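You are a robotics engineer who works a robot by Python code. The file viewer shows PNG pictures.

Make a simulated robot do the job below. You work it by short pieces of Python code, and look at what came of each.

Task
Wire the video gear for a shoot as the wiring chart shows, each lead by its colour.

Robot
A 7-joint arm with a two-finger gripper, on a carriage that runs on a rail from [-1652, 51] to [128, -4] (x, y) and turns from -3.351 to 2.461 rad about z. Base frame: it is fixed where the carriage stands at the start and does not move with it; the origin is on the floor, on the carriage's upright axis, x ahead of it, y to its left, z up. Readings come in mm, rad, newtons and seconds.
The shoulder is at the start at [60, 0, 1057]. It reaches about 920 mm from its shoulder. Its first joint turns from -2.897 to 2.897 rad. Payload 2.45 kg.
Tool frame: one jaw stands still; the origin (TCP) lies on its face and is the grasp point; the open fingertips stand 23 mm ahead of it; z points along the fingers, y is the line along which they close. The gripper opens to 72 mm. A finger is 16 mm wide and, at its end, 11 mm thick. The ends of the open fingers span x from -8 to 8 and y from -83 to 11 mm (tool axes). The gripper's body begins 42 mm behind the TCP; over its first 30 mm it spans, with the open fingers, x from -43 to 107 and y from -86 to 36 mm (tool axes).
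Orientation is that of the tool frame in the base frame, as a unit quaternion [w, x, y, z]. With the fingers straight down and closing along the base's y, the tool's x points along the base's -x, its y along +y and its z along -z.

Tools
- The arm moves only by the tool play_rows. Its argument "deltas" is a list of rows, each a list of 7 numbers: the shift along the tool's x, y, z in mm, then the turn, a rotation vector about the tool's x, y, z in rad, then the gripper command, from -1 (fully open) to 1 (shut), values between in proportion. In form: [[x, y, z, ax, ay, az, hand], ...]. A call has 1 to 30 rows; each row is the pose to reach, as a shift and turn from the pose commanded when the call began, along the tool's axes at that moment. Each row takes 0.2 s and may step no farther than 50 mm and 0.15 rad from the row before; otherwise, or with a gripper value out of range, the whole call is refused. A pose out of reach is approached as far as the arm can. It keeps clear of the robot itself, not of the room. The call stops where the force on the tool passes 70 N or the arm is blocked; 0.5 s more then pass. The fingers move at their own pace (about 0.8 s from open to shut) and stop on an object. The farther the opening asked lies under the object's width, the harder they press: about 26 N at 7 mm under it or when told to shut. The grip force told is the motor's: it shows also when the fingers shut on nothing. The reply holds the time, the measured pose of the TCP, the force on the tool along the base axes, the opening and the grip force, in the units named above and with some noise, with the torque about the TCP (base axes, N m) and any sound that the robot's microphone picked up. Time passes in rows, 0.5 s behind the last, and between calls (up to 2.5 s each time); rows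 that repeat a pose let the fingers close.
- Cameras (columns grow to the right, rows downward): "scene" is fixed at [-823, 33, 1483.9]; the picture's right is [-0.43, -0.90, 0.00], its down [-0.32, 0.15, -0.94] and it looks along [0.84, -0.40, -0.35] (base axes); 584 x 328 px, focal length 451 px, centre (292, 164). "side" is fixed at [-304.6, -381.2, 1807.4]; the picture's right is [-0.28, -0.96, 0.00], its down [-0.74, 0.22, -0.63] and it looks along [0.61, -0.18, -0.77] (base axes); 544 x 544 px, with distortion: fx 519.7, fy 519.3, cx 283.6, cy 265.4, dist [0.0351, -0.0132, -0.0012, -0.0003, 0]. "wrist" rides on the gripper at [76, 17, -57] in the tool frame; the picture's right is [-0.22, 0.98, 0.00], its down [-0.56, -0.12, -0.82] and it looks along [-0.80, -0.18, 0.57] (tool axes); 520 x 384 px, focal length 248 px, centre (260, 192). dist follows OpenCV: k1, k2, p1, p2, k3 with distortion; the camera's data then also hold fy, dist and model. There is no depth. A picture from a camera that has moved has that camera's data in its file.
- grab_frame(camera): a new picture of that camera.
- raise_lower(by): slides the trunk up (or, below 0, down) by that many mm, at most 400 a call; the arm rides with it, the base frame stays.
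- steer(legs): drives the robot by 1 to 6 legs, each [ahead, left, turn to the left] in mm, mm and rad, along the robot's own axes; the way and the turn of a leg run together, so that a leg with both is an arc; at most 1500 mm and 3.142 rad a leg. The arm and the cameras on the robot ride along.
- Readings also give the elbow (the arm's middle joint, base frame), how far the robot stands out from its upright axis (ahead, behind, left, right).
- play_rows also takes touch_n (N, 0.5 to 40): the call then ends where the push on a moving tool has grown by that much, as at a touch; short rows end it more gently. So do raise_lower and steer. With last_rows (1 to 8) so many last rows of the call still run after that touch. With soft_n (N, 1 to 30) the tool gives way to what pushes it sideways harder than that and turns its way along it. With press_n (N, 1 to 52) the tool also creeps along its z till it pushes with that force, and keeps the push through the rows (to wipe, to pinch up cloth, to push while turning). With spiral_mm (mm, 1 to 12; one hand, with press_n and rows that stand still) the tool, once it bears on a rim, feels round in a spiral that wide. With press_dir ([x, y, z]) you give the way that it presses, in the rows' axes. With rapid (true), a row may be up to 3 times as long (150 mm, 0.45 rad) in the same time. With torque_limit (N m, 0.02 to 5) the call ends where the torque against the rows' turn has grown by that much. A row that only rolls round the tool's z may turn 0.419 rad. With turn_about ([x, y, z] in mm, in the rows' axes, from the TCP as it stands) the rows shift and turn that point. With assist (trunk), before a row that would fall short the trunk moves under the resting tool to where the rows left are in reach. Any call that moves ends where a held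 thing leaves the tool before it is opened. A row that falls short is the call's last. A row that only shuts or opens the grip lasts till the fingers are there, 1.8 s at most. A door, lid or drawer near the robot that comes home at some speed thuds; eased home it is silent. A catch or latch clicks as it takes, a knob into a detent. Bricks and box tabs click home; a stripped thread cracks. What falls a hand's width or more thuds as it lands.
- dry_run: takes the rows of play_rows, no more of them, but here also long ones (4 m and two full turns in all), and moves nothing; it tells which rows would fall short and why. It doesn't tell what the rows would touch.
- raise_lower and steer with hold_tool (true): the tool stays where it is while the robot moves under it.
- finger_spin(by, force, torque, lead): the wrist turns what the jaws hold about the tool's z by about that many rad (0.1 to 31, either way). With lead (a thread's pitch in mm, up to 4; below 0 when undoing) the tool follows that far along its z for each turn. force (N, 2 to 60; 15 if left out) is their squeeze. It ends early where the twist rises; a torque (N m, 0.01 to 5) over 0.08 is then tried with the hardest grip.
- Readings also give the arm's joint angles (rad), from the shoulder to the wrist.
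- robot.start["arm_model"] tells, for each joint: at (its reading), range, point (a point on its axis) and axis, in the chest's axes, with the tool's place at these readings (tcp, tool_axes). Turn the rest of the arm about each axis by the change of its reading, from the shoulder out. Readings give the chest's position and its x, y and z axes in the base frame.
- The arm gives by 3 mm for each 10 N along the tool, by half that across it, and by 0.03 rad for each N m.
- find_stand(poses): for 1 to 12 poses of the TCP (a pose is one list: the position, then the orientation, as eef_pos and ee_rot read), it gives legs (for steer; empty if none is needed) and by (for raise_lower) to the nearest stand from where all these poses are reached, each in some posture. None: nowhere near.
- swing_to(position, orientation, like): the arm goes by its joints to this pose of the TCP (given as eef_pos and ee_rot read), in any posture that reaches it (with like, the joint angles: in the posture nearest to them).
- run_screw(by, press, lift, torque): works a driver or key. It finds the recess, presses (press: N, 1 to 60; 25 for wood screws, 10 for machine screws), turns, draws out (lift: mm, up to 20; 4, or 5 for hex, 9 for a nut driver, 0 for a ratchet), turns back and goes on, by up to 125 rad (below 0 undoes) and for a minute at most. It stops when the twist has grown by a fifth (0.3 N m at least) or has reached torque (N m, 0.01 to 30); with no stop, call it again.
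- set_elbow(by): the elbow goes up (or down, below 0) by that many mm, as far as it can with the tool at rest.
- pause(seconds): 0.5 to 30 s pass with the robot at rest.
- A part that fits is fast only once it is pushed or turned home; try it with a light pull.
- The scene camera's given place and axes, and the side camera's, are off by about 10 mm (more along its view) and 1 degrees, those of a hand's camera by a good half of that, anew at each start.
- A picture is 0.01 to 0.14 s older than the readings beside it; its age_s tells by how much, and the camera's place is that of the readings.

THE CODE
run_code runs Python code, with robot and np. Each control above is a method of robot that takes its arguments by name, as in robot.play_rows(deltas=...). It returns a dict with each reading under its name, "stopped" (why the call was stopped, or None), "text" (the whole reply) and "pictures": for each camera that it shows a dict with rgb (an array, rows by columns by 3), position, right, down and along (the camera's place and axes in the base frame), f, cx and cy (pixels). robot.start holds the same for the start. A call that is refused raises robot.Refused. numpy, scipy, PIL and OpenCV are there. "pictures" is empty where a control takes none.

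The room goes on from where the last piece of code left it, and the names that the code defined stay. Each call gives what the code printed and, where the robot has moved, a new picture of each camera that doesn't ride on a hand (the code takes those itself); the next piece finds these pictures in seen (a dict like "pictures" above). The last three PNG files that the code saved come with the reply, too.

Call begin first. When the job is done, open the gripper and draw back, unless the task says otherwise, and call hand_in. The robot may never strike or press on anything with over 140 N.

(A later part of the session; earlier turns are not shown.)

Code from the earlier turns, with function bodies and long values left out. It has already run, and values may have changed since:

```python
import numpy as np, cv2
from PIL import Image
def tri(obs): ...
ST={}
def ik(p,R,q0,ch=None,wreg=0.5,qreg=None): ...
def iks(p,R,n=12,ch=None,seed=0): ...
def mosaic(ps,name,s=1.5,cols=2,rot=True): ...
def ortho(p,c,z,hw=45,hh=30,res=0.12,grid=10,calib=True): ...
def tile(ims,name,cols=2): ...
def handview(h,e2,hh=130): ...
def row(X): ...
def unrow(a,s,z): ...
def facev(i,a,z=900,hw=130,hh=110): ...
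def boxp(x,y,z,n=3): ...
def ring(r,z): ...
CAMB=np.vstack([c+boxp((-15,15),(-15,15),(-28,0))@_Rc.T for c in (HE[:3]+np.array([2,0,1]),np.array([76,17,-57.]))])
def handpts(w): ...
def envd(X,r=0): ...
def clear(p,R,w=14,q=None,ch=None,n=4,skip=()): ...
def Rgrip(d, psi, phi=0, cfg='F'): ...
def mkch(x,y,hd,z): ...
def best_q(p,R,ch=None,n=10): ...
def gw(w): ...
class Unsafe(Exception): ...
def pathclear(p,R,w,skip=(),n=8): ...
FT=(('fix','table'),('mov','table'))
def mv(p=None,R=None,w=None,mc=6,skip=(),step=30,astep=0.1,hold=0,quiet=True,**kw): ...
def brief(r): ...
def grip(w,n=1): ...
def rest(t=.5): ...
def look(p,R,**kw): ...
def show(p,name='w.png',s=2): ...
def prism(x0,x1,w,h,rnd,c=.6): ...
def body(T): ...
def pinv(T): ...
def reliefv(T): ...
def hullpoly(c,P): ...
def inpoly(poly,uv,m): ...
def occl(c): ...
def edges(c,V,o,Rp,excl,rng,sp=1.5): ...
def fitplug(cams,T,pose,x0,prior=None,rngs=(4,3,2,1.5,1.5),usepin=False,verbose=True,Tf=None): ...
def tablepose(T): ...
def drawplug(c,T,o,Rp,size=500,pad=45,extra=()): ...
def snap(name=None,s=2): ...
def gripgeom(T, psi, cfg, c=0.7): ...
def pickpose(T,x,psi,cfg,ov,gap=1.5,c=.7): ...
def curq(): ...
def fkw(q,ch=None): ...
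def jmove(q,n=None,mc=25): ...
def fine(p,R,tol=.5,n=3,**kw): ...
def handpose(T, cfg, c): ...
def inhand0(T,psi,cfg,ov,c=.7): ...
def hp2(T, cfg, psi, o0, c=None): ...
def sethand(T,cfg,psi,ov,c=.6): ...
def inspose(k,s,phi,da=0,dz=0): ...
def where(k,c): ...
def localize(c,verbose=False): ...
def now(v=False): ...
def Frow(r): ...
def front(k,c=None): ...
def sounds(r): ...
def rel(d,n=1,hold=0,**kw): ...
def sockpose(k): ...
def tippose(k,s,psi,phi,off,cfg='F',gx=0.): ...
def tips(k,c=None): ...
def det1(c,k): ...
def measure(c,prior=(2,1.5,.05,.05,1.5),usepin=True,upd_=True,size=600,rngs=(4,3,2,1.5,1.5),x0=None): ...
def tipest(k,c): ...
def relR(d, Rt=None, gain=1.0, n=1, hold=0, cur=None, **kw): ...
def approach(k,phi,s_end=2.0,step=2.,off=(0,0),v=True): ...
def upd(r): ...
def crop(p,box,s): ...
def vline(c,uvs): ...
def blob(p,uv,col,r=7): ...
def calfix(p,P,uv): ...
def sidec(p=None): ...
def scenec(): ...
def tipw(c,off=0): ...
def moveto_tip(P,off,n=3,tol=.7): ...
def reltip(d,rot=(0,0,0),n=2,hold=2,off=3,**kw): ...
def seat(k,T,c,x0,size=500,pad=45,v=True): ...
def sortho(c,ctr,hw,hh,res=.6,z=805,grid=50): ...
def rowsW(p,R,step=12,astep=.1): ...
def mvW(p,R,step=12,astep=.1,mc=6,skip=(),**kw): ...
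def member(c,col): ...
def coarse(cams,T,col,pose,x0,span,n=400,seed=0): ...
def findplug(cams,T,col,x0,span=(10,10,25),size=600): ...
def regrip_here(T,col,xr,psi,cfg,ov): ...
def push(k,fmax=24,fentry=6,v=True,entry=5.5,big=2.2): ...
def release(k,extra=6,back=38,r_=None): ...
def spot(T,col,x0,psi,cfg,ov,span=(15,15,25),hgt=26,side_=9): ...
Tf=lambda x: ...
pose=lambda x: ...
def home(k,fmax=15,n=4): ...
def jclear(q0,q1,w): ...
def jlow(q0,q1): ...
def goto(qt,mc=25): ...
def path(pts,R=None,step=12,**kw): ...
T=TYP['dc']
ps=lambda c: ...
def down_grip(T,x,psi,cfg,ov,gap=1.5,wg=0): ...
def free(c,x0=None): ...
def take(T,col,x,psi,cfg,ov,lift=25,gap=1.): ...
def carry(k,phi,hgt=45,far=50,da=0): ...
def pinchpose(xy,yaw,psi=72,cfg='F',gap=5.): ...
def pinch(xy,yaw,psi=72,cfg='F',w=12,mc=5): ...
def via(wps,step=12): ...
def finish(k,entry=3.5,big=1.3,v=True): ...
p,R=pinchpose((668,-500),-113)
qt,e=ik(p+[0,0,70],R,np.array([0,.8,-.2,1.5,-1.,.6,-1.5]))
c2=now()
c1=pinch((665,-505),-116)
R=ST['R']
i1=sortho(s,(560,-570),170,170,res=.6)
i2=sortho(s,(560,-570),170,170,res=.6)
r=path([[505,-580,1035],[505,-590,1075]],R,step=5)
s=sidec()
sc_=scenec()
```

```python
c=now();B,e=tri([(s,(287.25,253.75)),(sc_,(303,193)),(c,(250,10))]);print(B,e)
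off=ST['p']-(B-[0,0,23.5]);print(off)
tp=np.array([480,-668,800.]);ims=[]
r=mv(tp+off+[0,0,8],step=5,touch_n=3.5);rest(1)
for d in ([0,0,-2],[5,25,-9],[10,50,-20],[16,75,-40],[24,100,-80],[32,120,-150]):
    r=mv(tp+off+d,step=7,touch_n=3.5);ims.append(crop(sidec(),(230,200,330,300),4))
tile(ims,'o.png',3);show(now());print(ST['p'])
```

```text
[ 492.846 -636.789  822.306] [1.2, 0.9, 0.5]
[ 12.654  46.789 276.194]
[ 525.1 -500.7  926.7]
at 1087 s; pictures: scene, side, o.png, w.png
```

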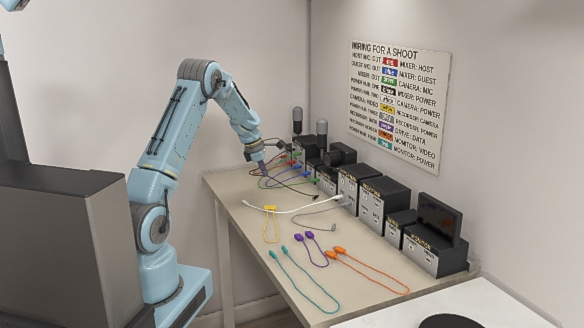

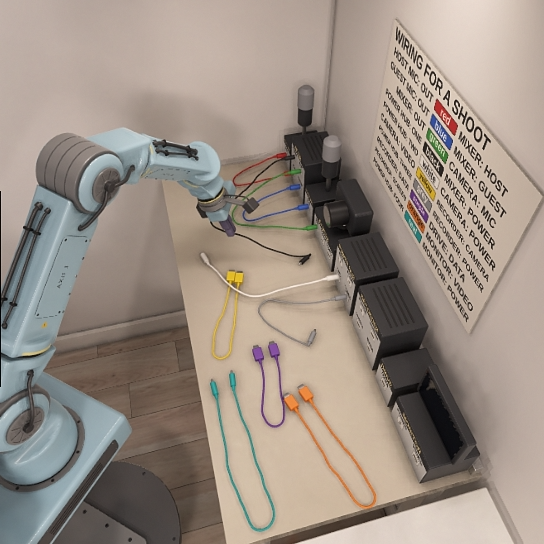

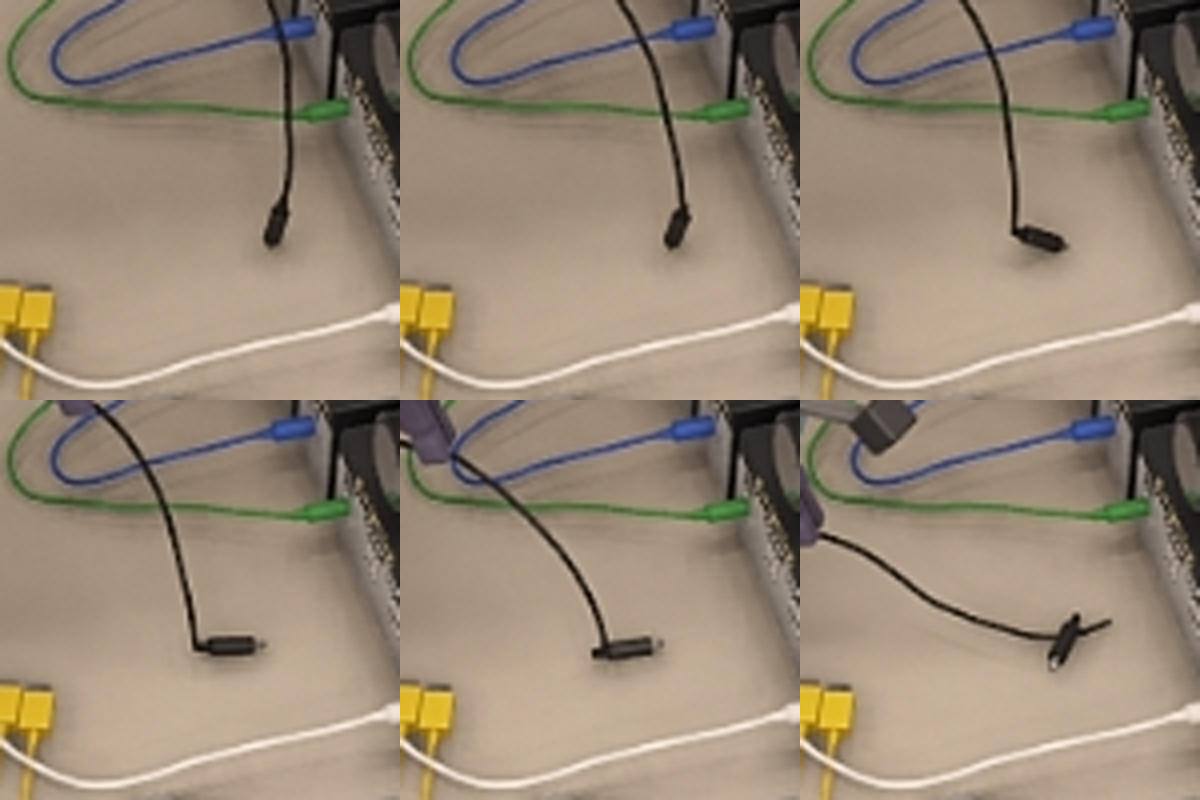

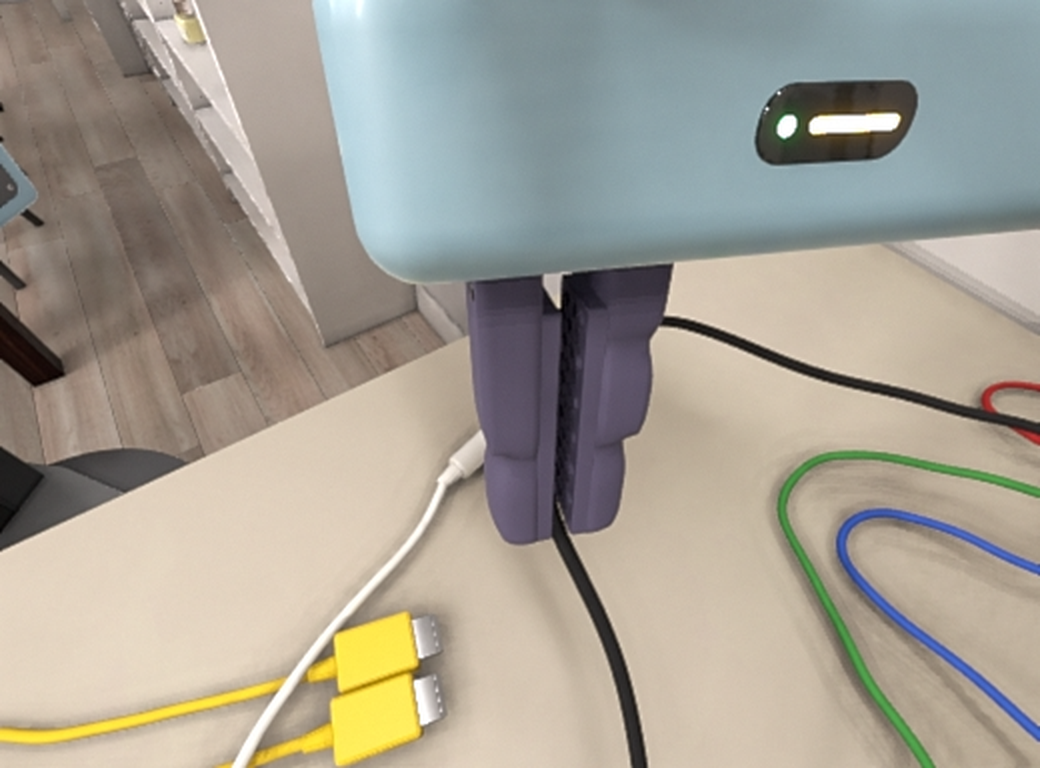

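```python
ims=[]
for P in ([545,-470,915],[570,-445,900],[590,-430,880]):
    r=mv(P,step=6,touch_n=3.5);ims.append(crop(sidec(),(230,200,330,300),4))
tile(ims,'o.png',3);show(now());brief(r)
```

```text
t=1093.0 p=[590.4, -430.3, 879.5] F=[-0.4, -0.7, 0.4] M=[0.01, 0.02, 0.01] w=2.7 gf=26.2
at 1093 s; pictures: scene, side, o.png, w.png
```

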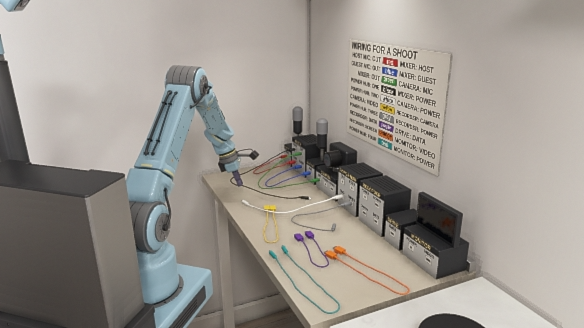

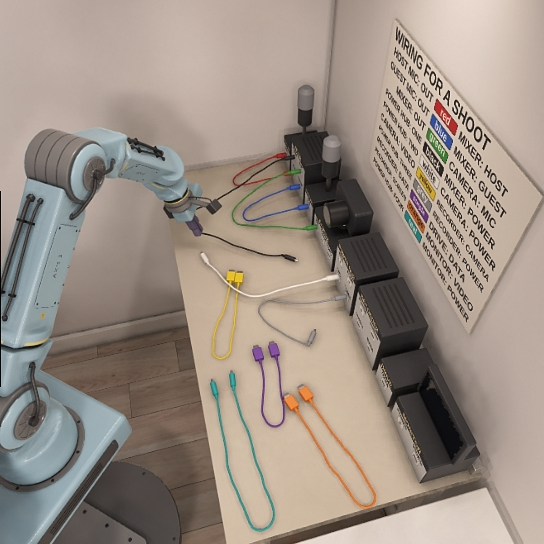

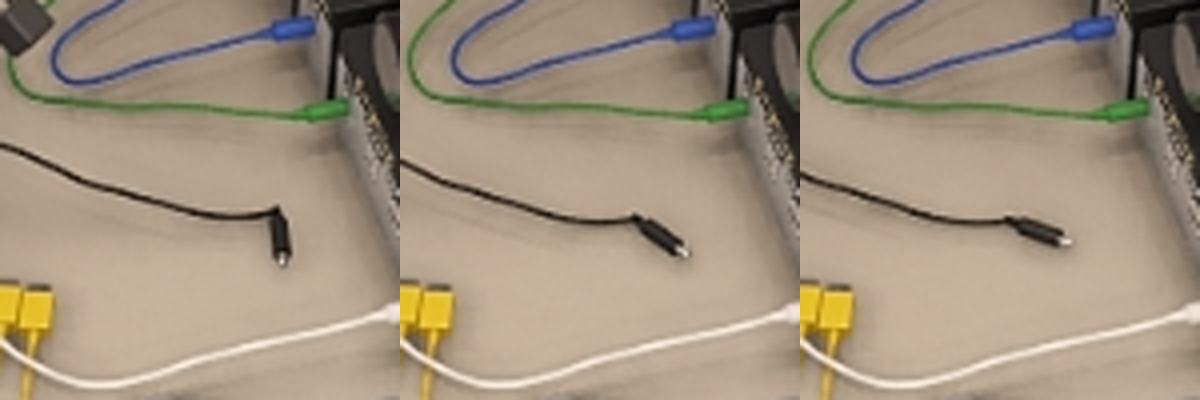

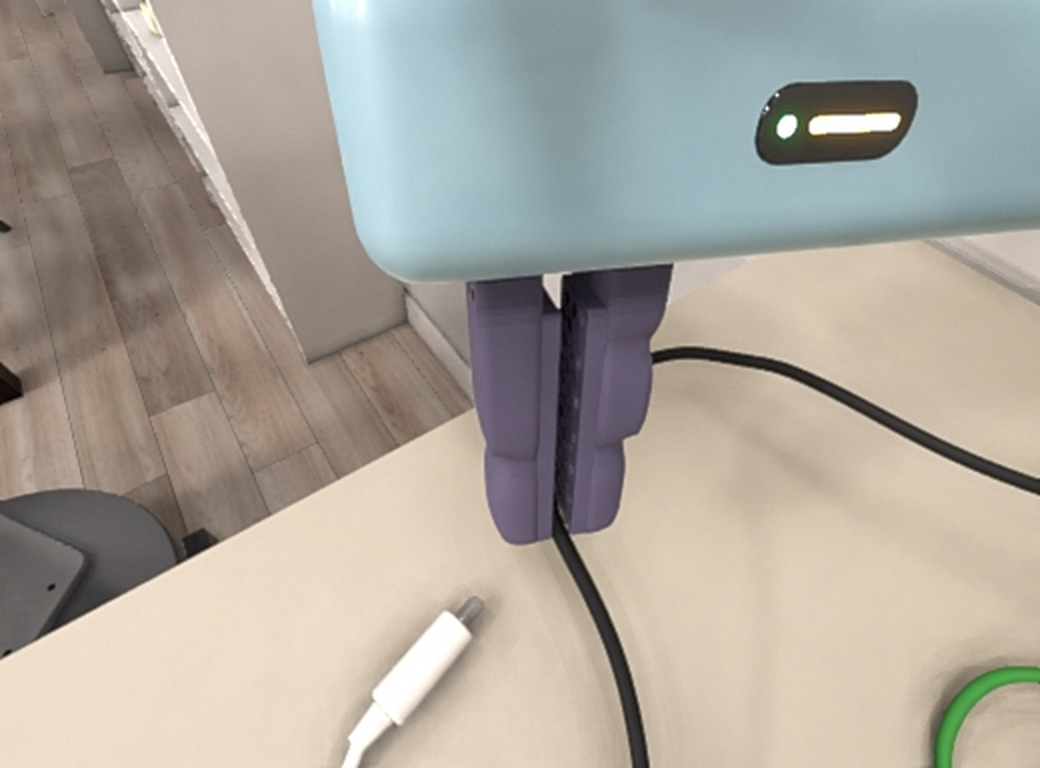

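```python
r=path([[608,-424,850],[615,-420,829]],R,step=6,skip=FT);grip(12);rel(ST['R'][:,1]*2);mv(ST['p']+[0,0,60],skip=FT,step=10)
s=sidec();Image.fromarray(sortho(s,(550,-540),200,200,res=.5)).save('o.png');print(curq())
```

```text
[-0.115  0.771  0.072  1.567 -0.757  0.956 -1.614]
at 1100 s; pictures: scene, side, o.png
```

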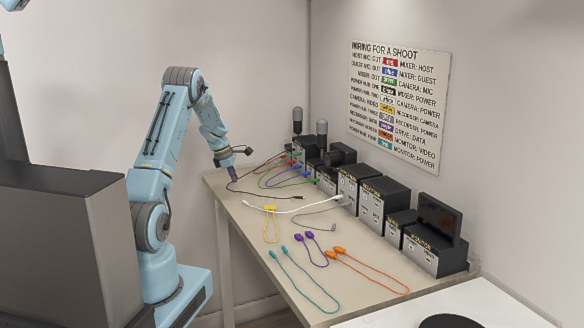

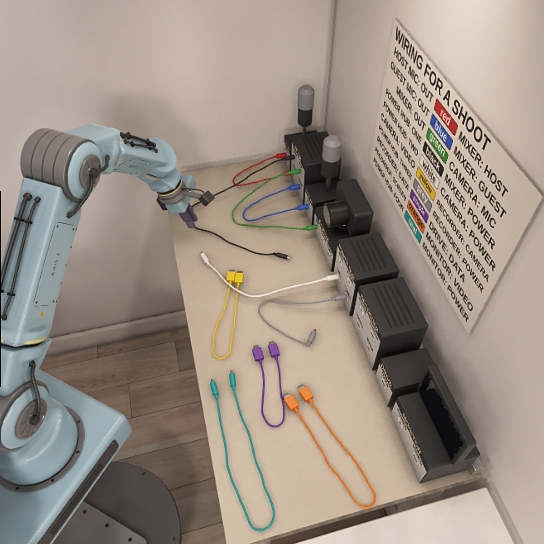

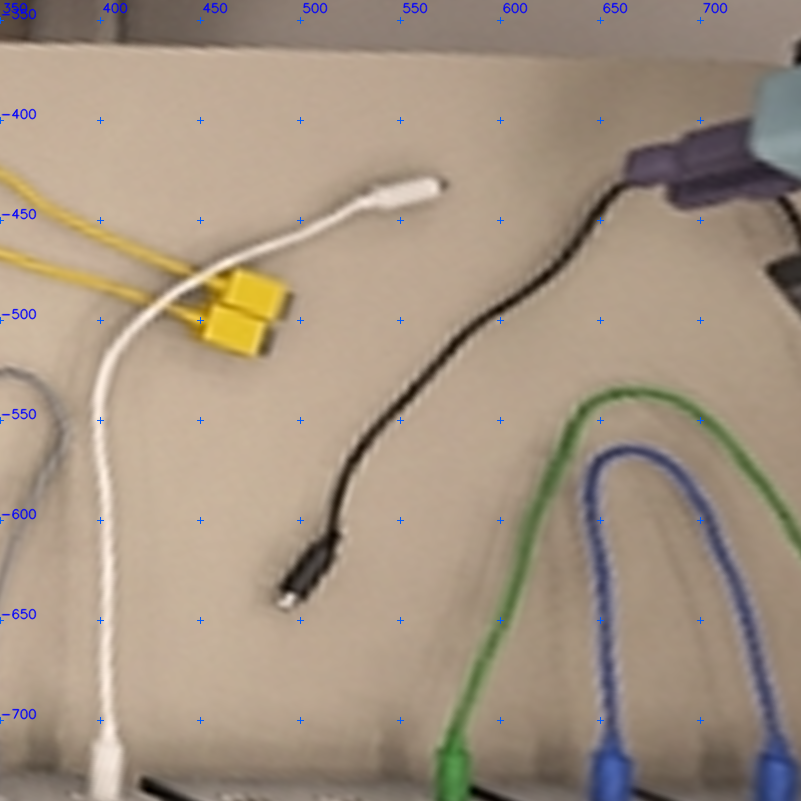

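```python
c=now();show(c);sc_=scenec();tile([crop(s,(150,170,270,290),5),crop(sc_,(190,120,310,240),5)],'o.png')
```

```text
at 1100 s; pictures: w.png, o.png
```

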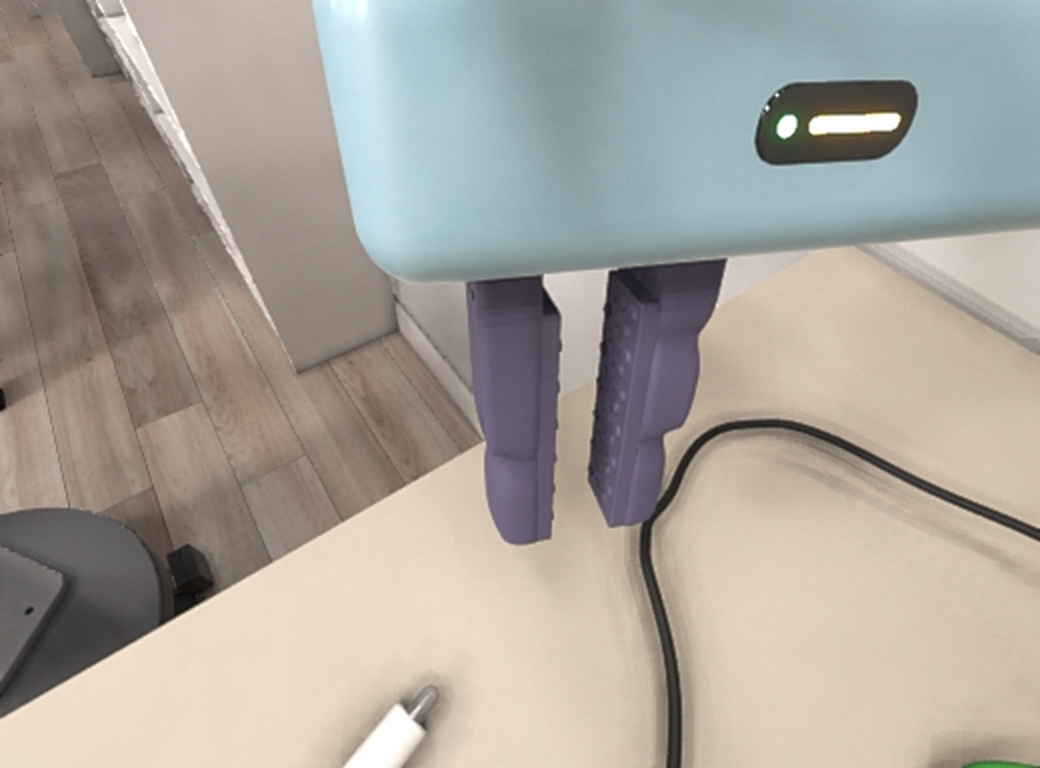

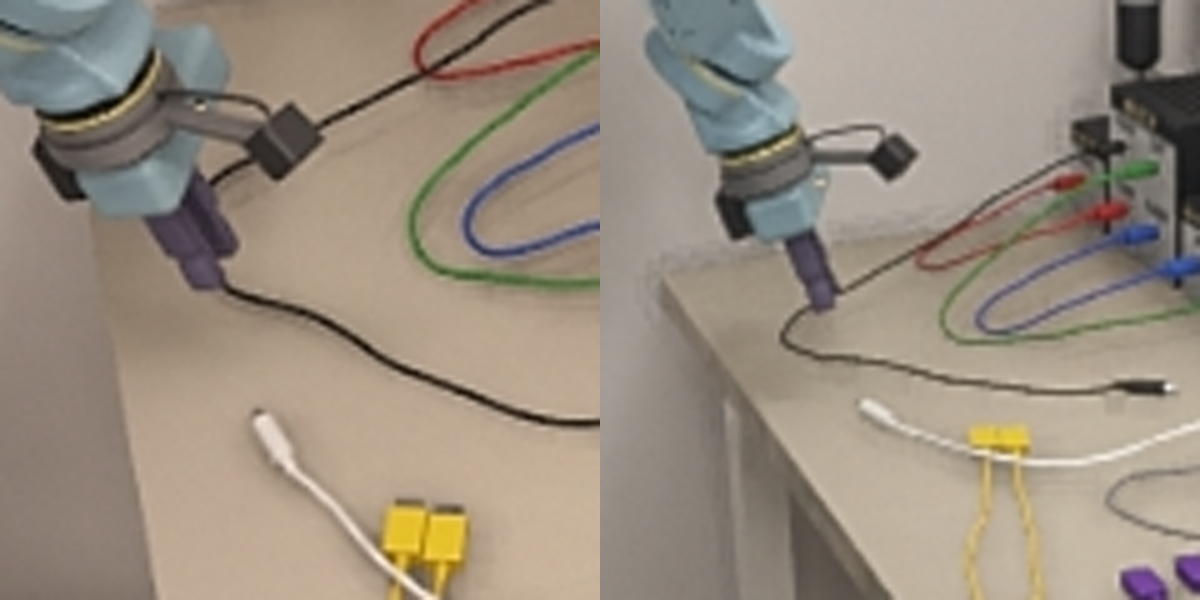

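```python
x0=[497,-637,-127];p,R=pickpose(T,x0,45,'F',11);qt,e=ik(p+[0,0,80],R,curq());print(qt,e);goto(qt)
x,im,c=spot(T,'black',x0,45,'F',11,hgt=28,span=(10,10,15));show(c)
ims=take(T,'black',x,45,'F',11,lift=30)
if ims: tile([im]+ims,'m.png',3)
print(curq())
```

```text
[-0.083  0.943 -0.273  1.334 -1.022  1.021 -1.532] 0.0005169340911773923
jmove (62.1, 'fix', 'table') [-0.084  0.942 -0.274  1.335 -1.021  1.023 -1.531]
coarse [ 493.552 -635.766 -125.61 ] 0.73
fit [ 493.186 -636.423 -125.633] n 60 med px 0.06
t=1108.3 p=[506.5, -606.3, 822.4] F=[-0.9, 0.2, -0.6] M=[-0.02, -0.02, 0.02] w=18.6 gf=0.0 stopped in row 10: the force on the tool changed by as much as was asked; the commanded pose now lies on the row's line, as far along as the tool got
touch [-0.289  0.029 -0.533] True [-0.9, 0.2, -0.6]
t=1108.8 p=[506.5, -606.2, 822.4] F=[0.0, 0.2, 1.0] M=[-0.02, 0.02, -0.01] w=10.3 gf=25.8 mean force: [-0.09, -0.06, 0.17]
fit [-0.335 -0.41   0.001  0.001  0.522] n 81 med px 0.23
fit [-0.341 -0.413  0.001  0.002  0.44 ] n 81 med px 0.19
free [-0.73  -0.873  2.18   4.894  1.386] w 10.3
[-0.084  1.012 -0.283  1.368 -1.037  0.913 -1.421]
at 1110 s; pictures: scene, side, w.png, m.png
```

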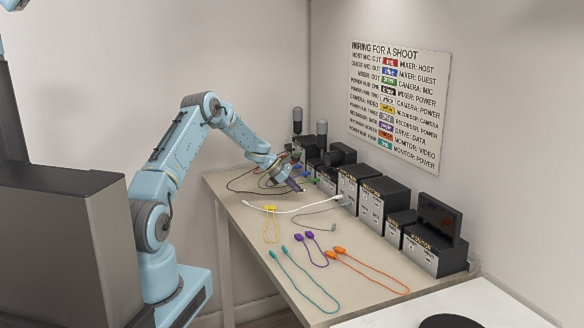

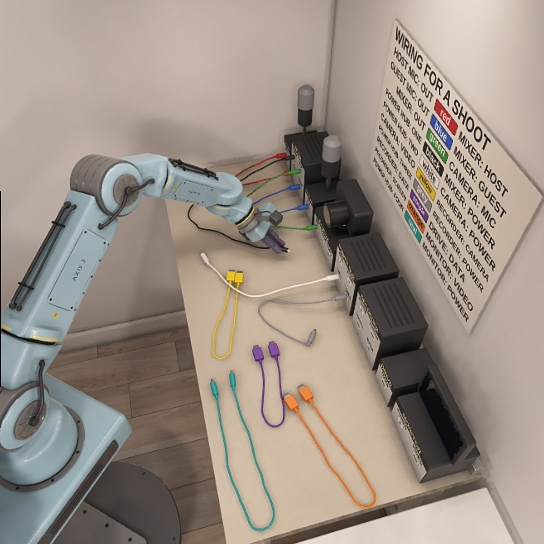

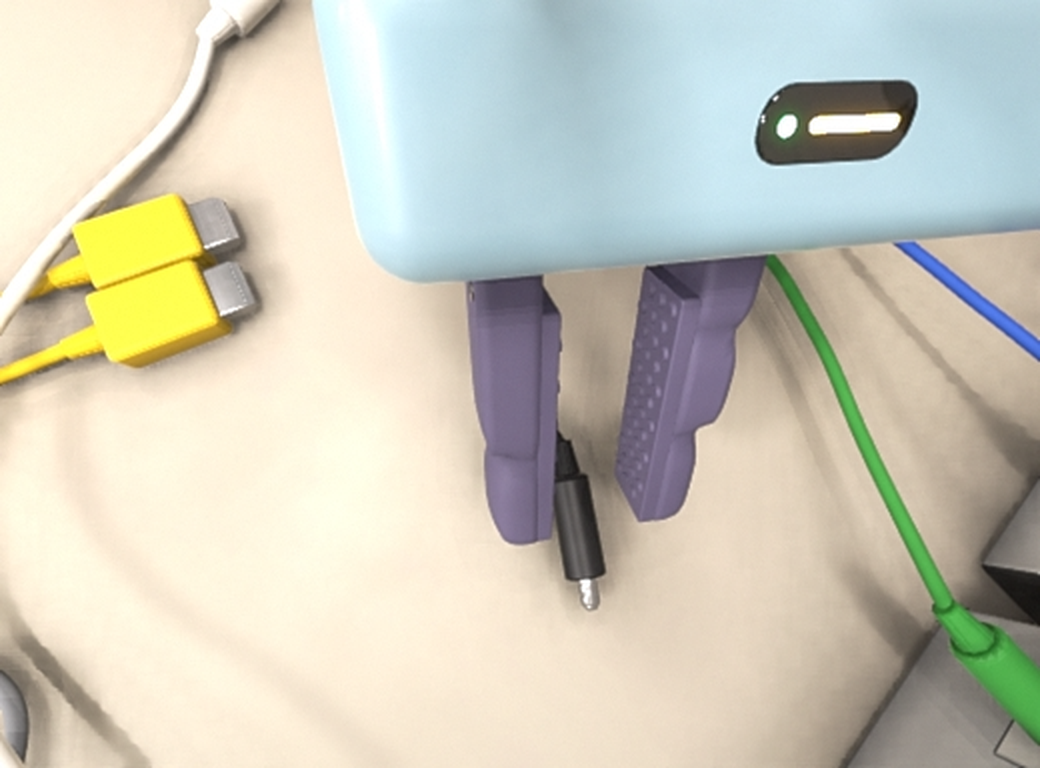

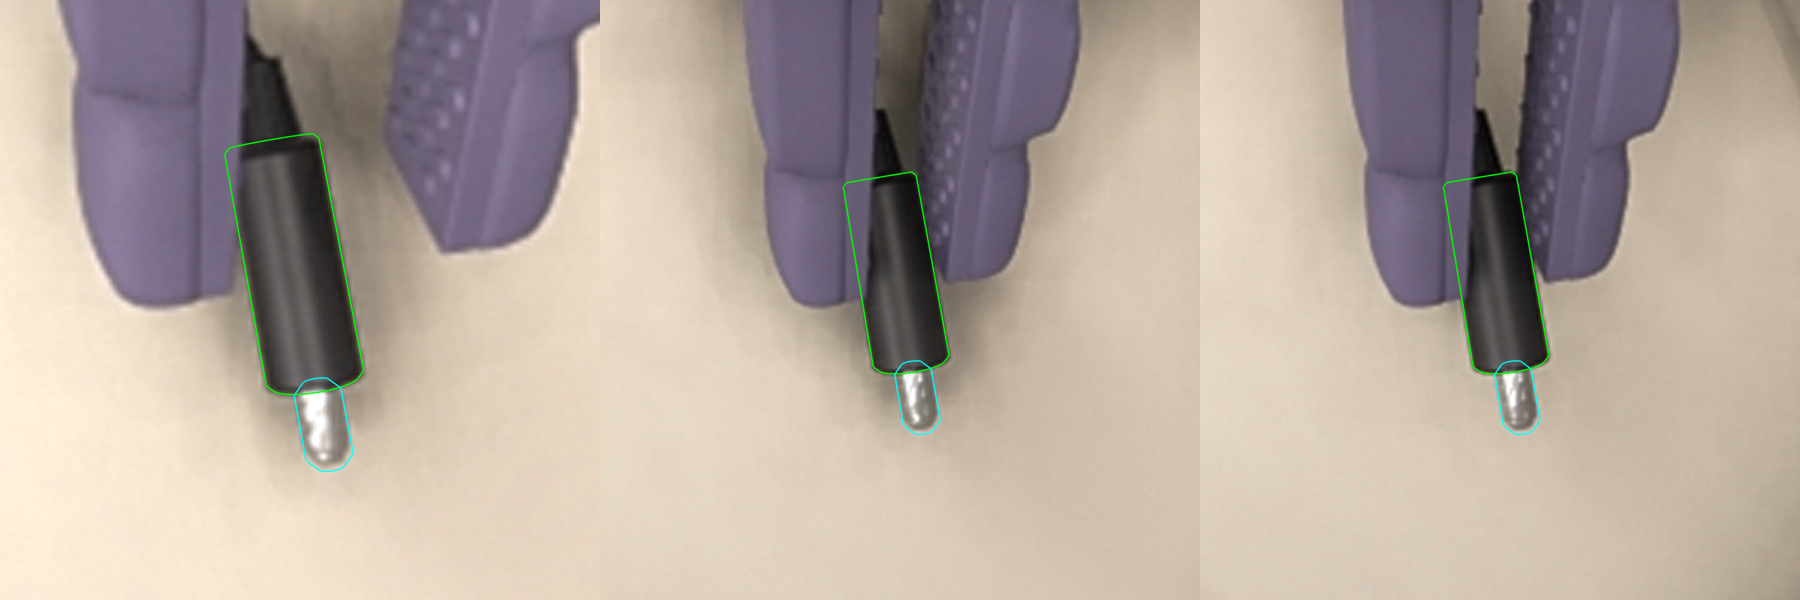

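```python
k='hub1';phi=0
ok=via([((480,-635,900),-118)])
im=carry(k,phi,hgt=12,far=45);Image.fromarray(im).save('m.png')
c=approach(k,phi,1.5,v=False);show(c,'w.png');print(tipest(k,c))
```

```text
fit [-0.236 -0.569  0.003  0.002  0.401] n 83 med px 0.19
[-0.105  0.925 -0.817  1.702 -1.347 -0.237 -0.983] [-0.8, 0.5, -0.5] 10.3
[0.106 1.89  0.369]
at 1125 s; pictures: scene, side, m.png, w.png
```

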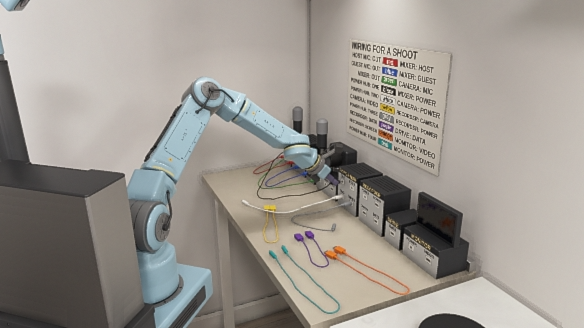

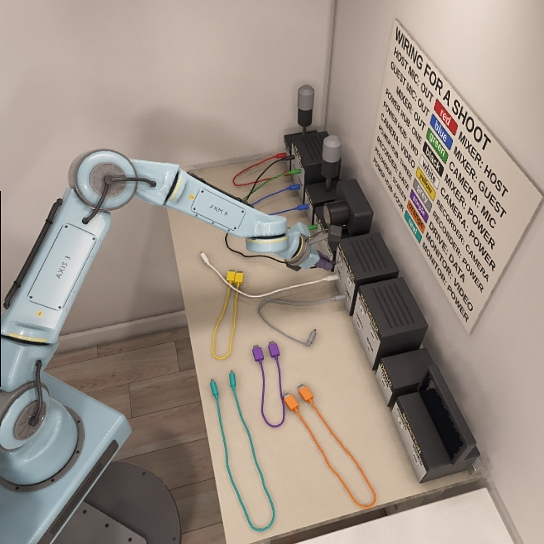

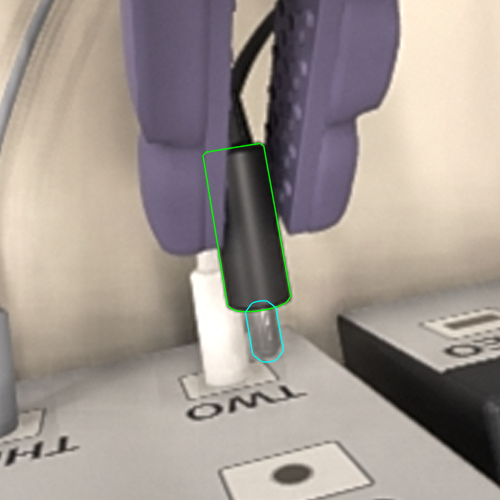

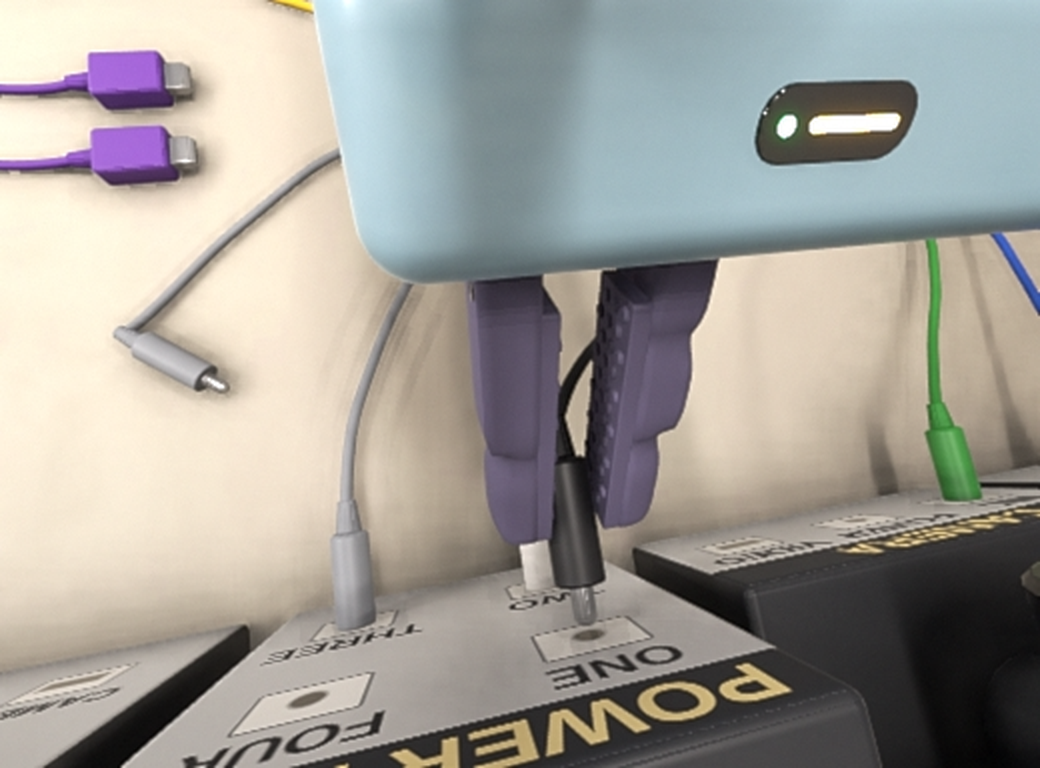

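```python
if finish(k):
    mv(ST['p']+[-20,45,60]);c=now();show(c);print(curq())
    x0=[568,-433,12];p,R=pickpose(T,x0,45,'F',11);qt,e=ik(p+[0,0,150],R,np.array([.1,.7,-.2,1.7,-1.5,-1.1,-1.8]));print(qt,e)
    s=sidec();Image.fromarray(sortho(s,(550,-540),300,210,res=.6)).save('o.png')
```

```text
[ 0.298  0.464 -0.183] [ 0.417  0.093 -0.1  ] 10.3 []
  [ 0.094 -0.941 -0.923] [ 0.439  0.053 -0.35 ] 10.3 []
  [ 0.12  -1.713 -0.792] [ 0.746  1.444 -1.42 ] 10.3 []
  [ 0.092 -2.794 -1.061] [ 0.582  3.219 -1.05 ] 10.3 []
  [ 0.092 -3.497 -0.917] [ 1.639  4.302 -0.72 ] 10.3 []
  [ 0.034 -4.658 -1.254] [ 1.169  5.618 -0.38 ] 10.3 []
  [ 0.08  -4.747 -1.246] [-0.019  6.492 -0.86 ] 10.3 []
  [-0.137 -6.531 -1.207] [0.092 9.737 1.   ] 10.3 []
  [-0.994 -5.764  0.21 ] [-0.627 10.996 -0.12 ] 10.3 []
  [-0.995 -5.994  0.251] [-0.887 11.648 -0.37 ] 10.3 []
  SOUND 1132.6 heard: snap
  [-0.333 -9.877 -0.551] [-0.149  9.44   0.68 ] 10.3 ['heard: snap']
  [ -0.797 -10.604  -0.507] [-0.017 10.024  0.43 ] 10.3 []
  [ -0.706 -10.476  -1.161] [-1.328 13.316 -1.37 ] 10.3 []
snap [-1.328 13.316 -1.37 ]
  home [ -0.63  -10.49   -1.186] [-1.931 17.309  0.82 ]
depth [ -0.63  -10.49   -1.186]
[-0.243  0.717 -0.97   1.852 -1.714 -0.281 -0.7  ]
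[ 0.102  0.575 -0.258  1.854 -1.592 -1.113 -1.876] 0.0002740298399478966
at 1140 s; pictures: scene, side, a.png, w.png, o.png
```

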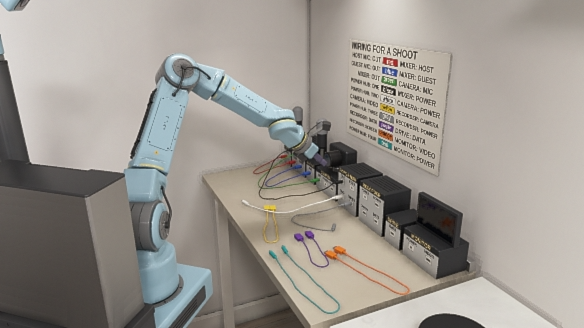

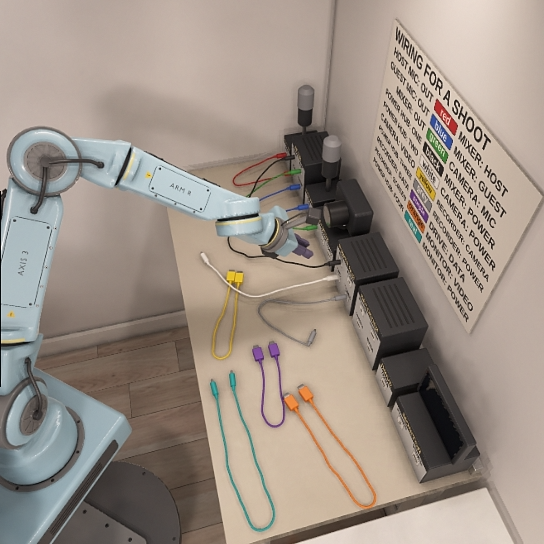

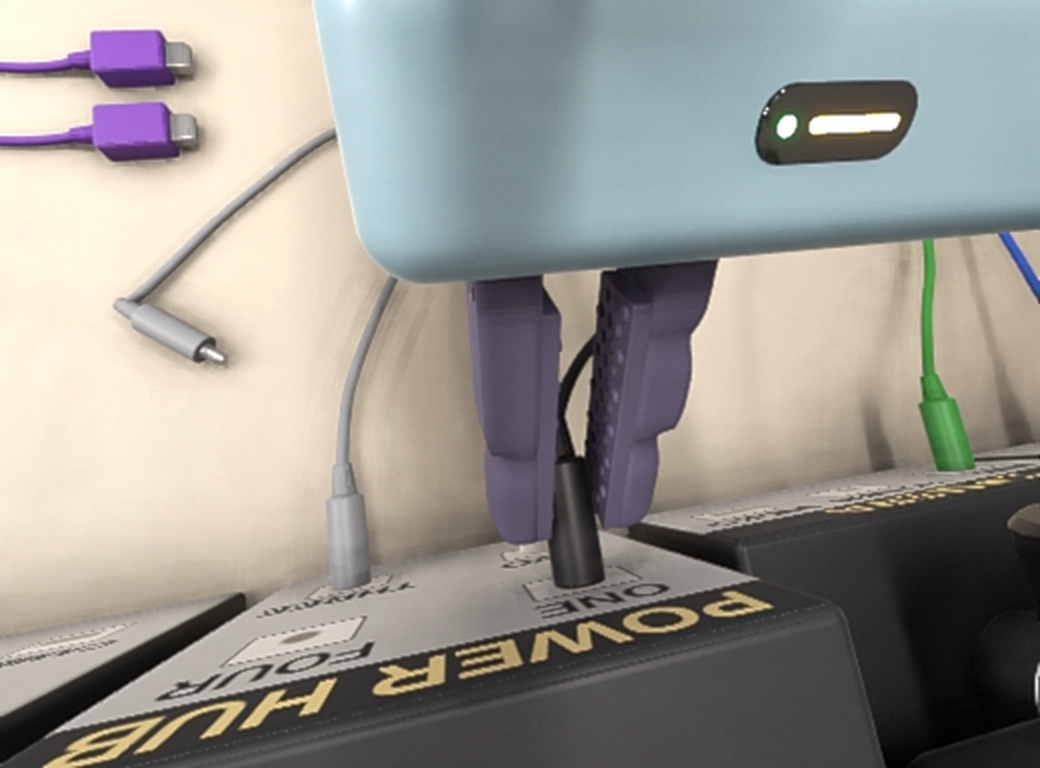

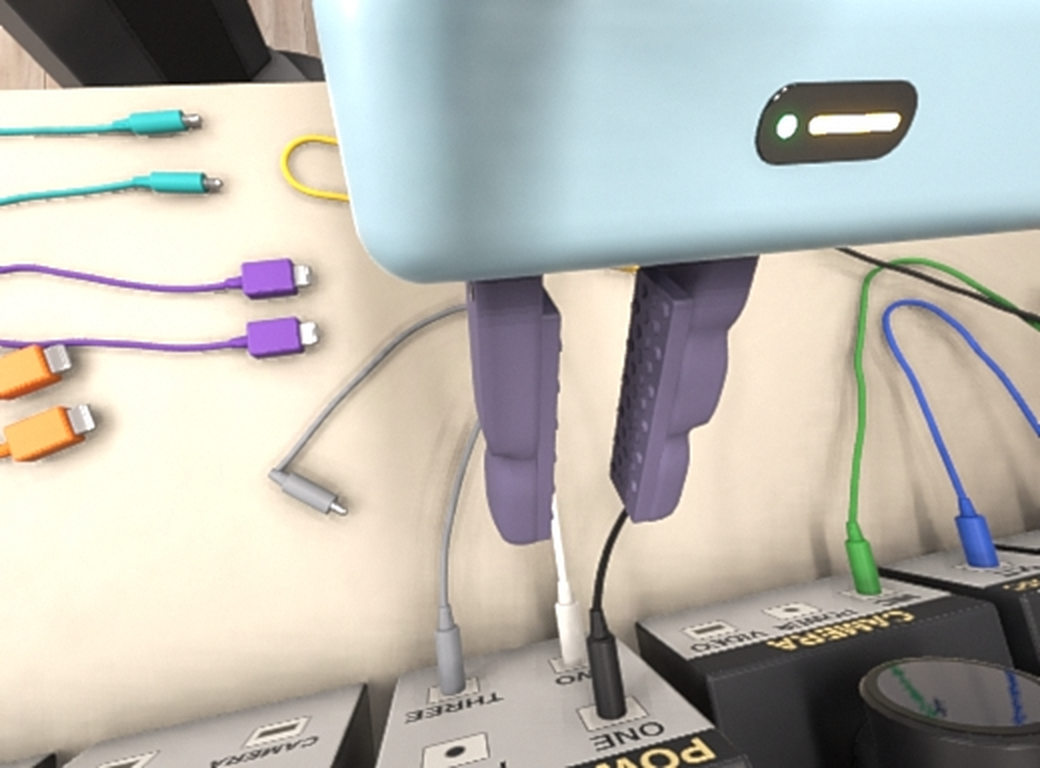

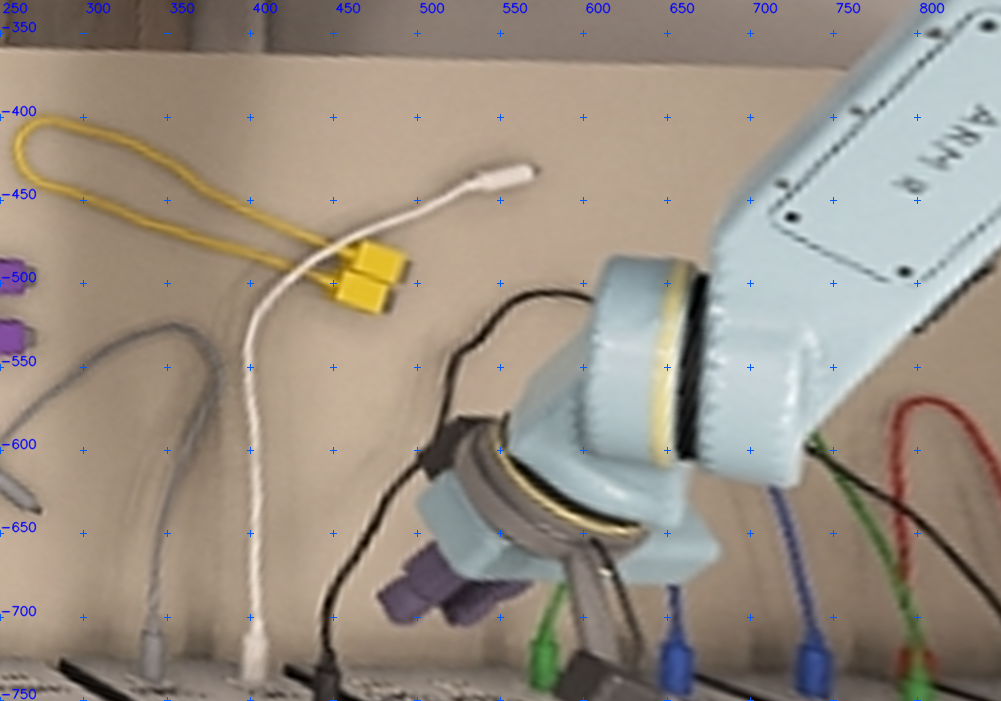

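```python
goto(qt)
x,im,c=spot(T,'white',x0,45,'F',11,hgt=28,span=(10,10,15));show(c)
ims=take(T,'white',x,45,'F',11,lift=30)
if ims: tile([im]+ims,'m.png',3)
print(curq())
```

```text
jmove (77.6, 'cam', 'dev') [-0.058  0.511 -0.597  1.953 -1.662 -0.688 -1.288]
jmove (139.7, 'cam', 'dev') [ 0.089  0.576 -0.276  1.855 -1.583 -1.121 -1.878]
coarse [ 562.601 -433.668   14.008] 0.81
fit [ 563.124 -434.093   11.843] n 57 med px 0.17
t=1152.5 p=[535.5, -446.7, 823.1] F=[-0.4, -0.3, 0.1] M=[0.03, 0.01, 0.03] w=18.4 gf=0.1 stopped in row 10: the force on the tool changed by as much as was asked; the commanded pose now lies on the row's line, as far along as the tool got
touch [ 2.358  1.26  -0.831] True [-0.4, -0.3, 0.1]
t=1153.3 p=[533.8, -449.2, 821.8] F=[-0.7, -0.3, -0.1] M=[-0.03, 0.02, -0.01] w=10.3 gf=25.8 mean force: [-0.29, -0.03, 0.18]
fit [-2.01  -0.184  0.002 -0.001  0.514] n 75 med px 0.26
fit [-2.221 -0.17   0.001  0.001  0.415] n 75 med px 0.28
free [-1.999  0.089 -0.528  2.695  0.626] w 10.3
[ 0.141  0.798 -0.213  1.899 -1.386 -1.038 -2.229]
at 1155 s; pictures: scene, side, w.png, m.png
```

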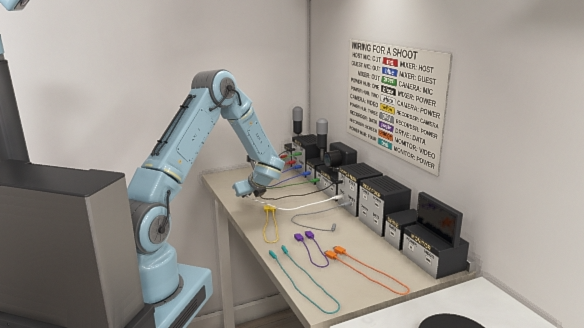

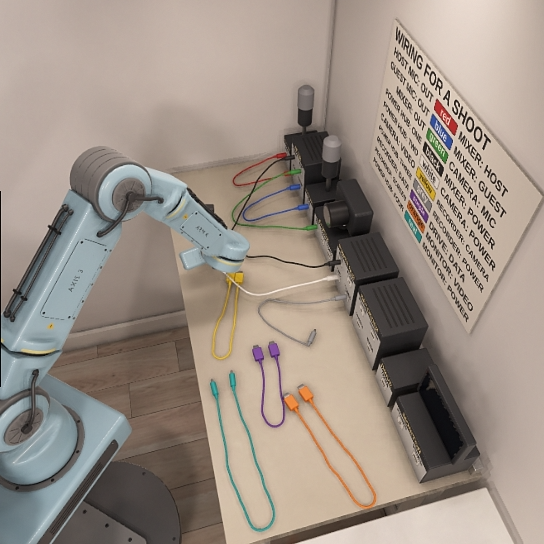

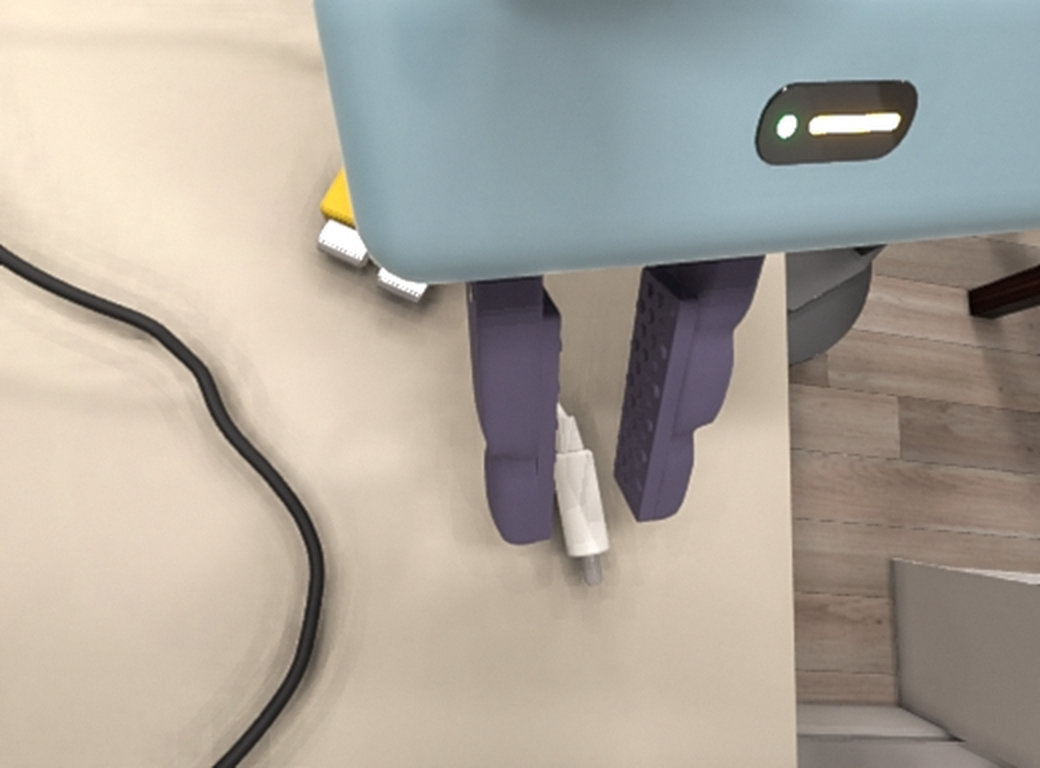

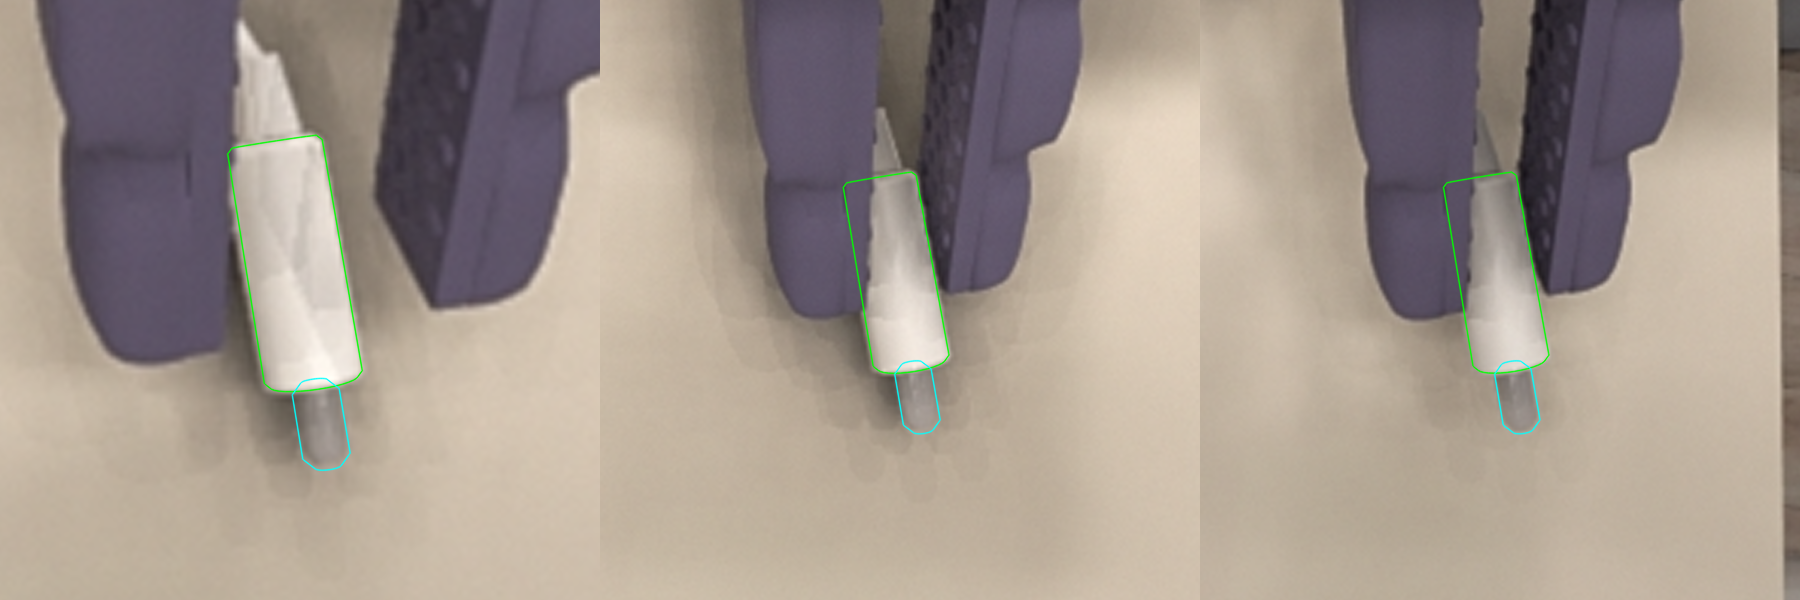

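```python
k='cam_power';phi=15
p,R=inspose(k,0,phi);W=row(p+CAMB@R.T);print(W[np.argsort(W[:,1])][:4],clear(p,R,10.3))
ok=via([((575,-455,885),0),((580,-530,895),-35),((540,-610,890),-72)])
if ok:
    im=carry(k,phi,hgt=25,far=45);Image.fromarray(im).save('m.png')
    c=approach(k,phi,1.5,v=False);show(c,'w.png');print(tipest(k,c))
    s=sidec();Image.fromarray(sortho(s,(450,-540),250,210,res=.6)).save('o.png')
```

```text
[[446.994  -3.497 968.145]
 [452.796  -1.212 955.611]
 [433.393  -1.115 962.283]
 [458.599   1.074 943.077]] [(-3.5, 'cam', 'dev'), (9.3, 'mov', 'dev'), (9.5, 'fix', 'dev'), (25.0, 'mov', 'cam_mic')]
fit [-1.984 -0.352  0.002  0.001  0.437] n 75 med px 0.22
[ 0.002  0.99  -0.466  1.531 -0.396 -0.12  -1.831] [-1.2, -0.2, -0.7] 10.3
[ 0.086  1.616 -0.523]
at 1174 s; pictures: scene, side, m.png, w.png, o.png
```

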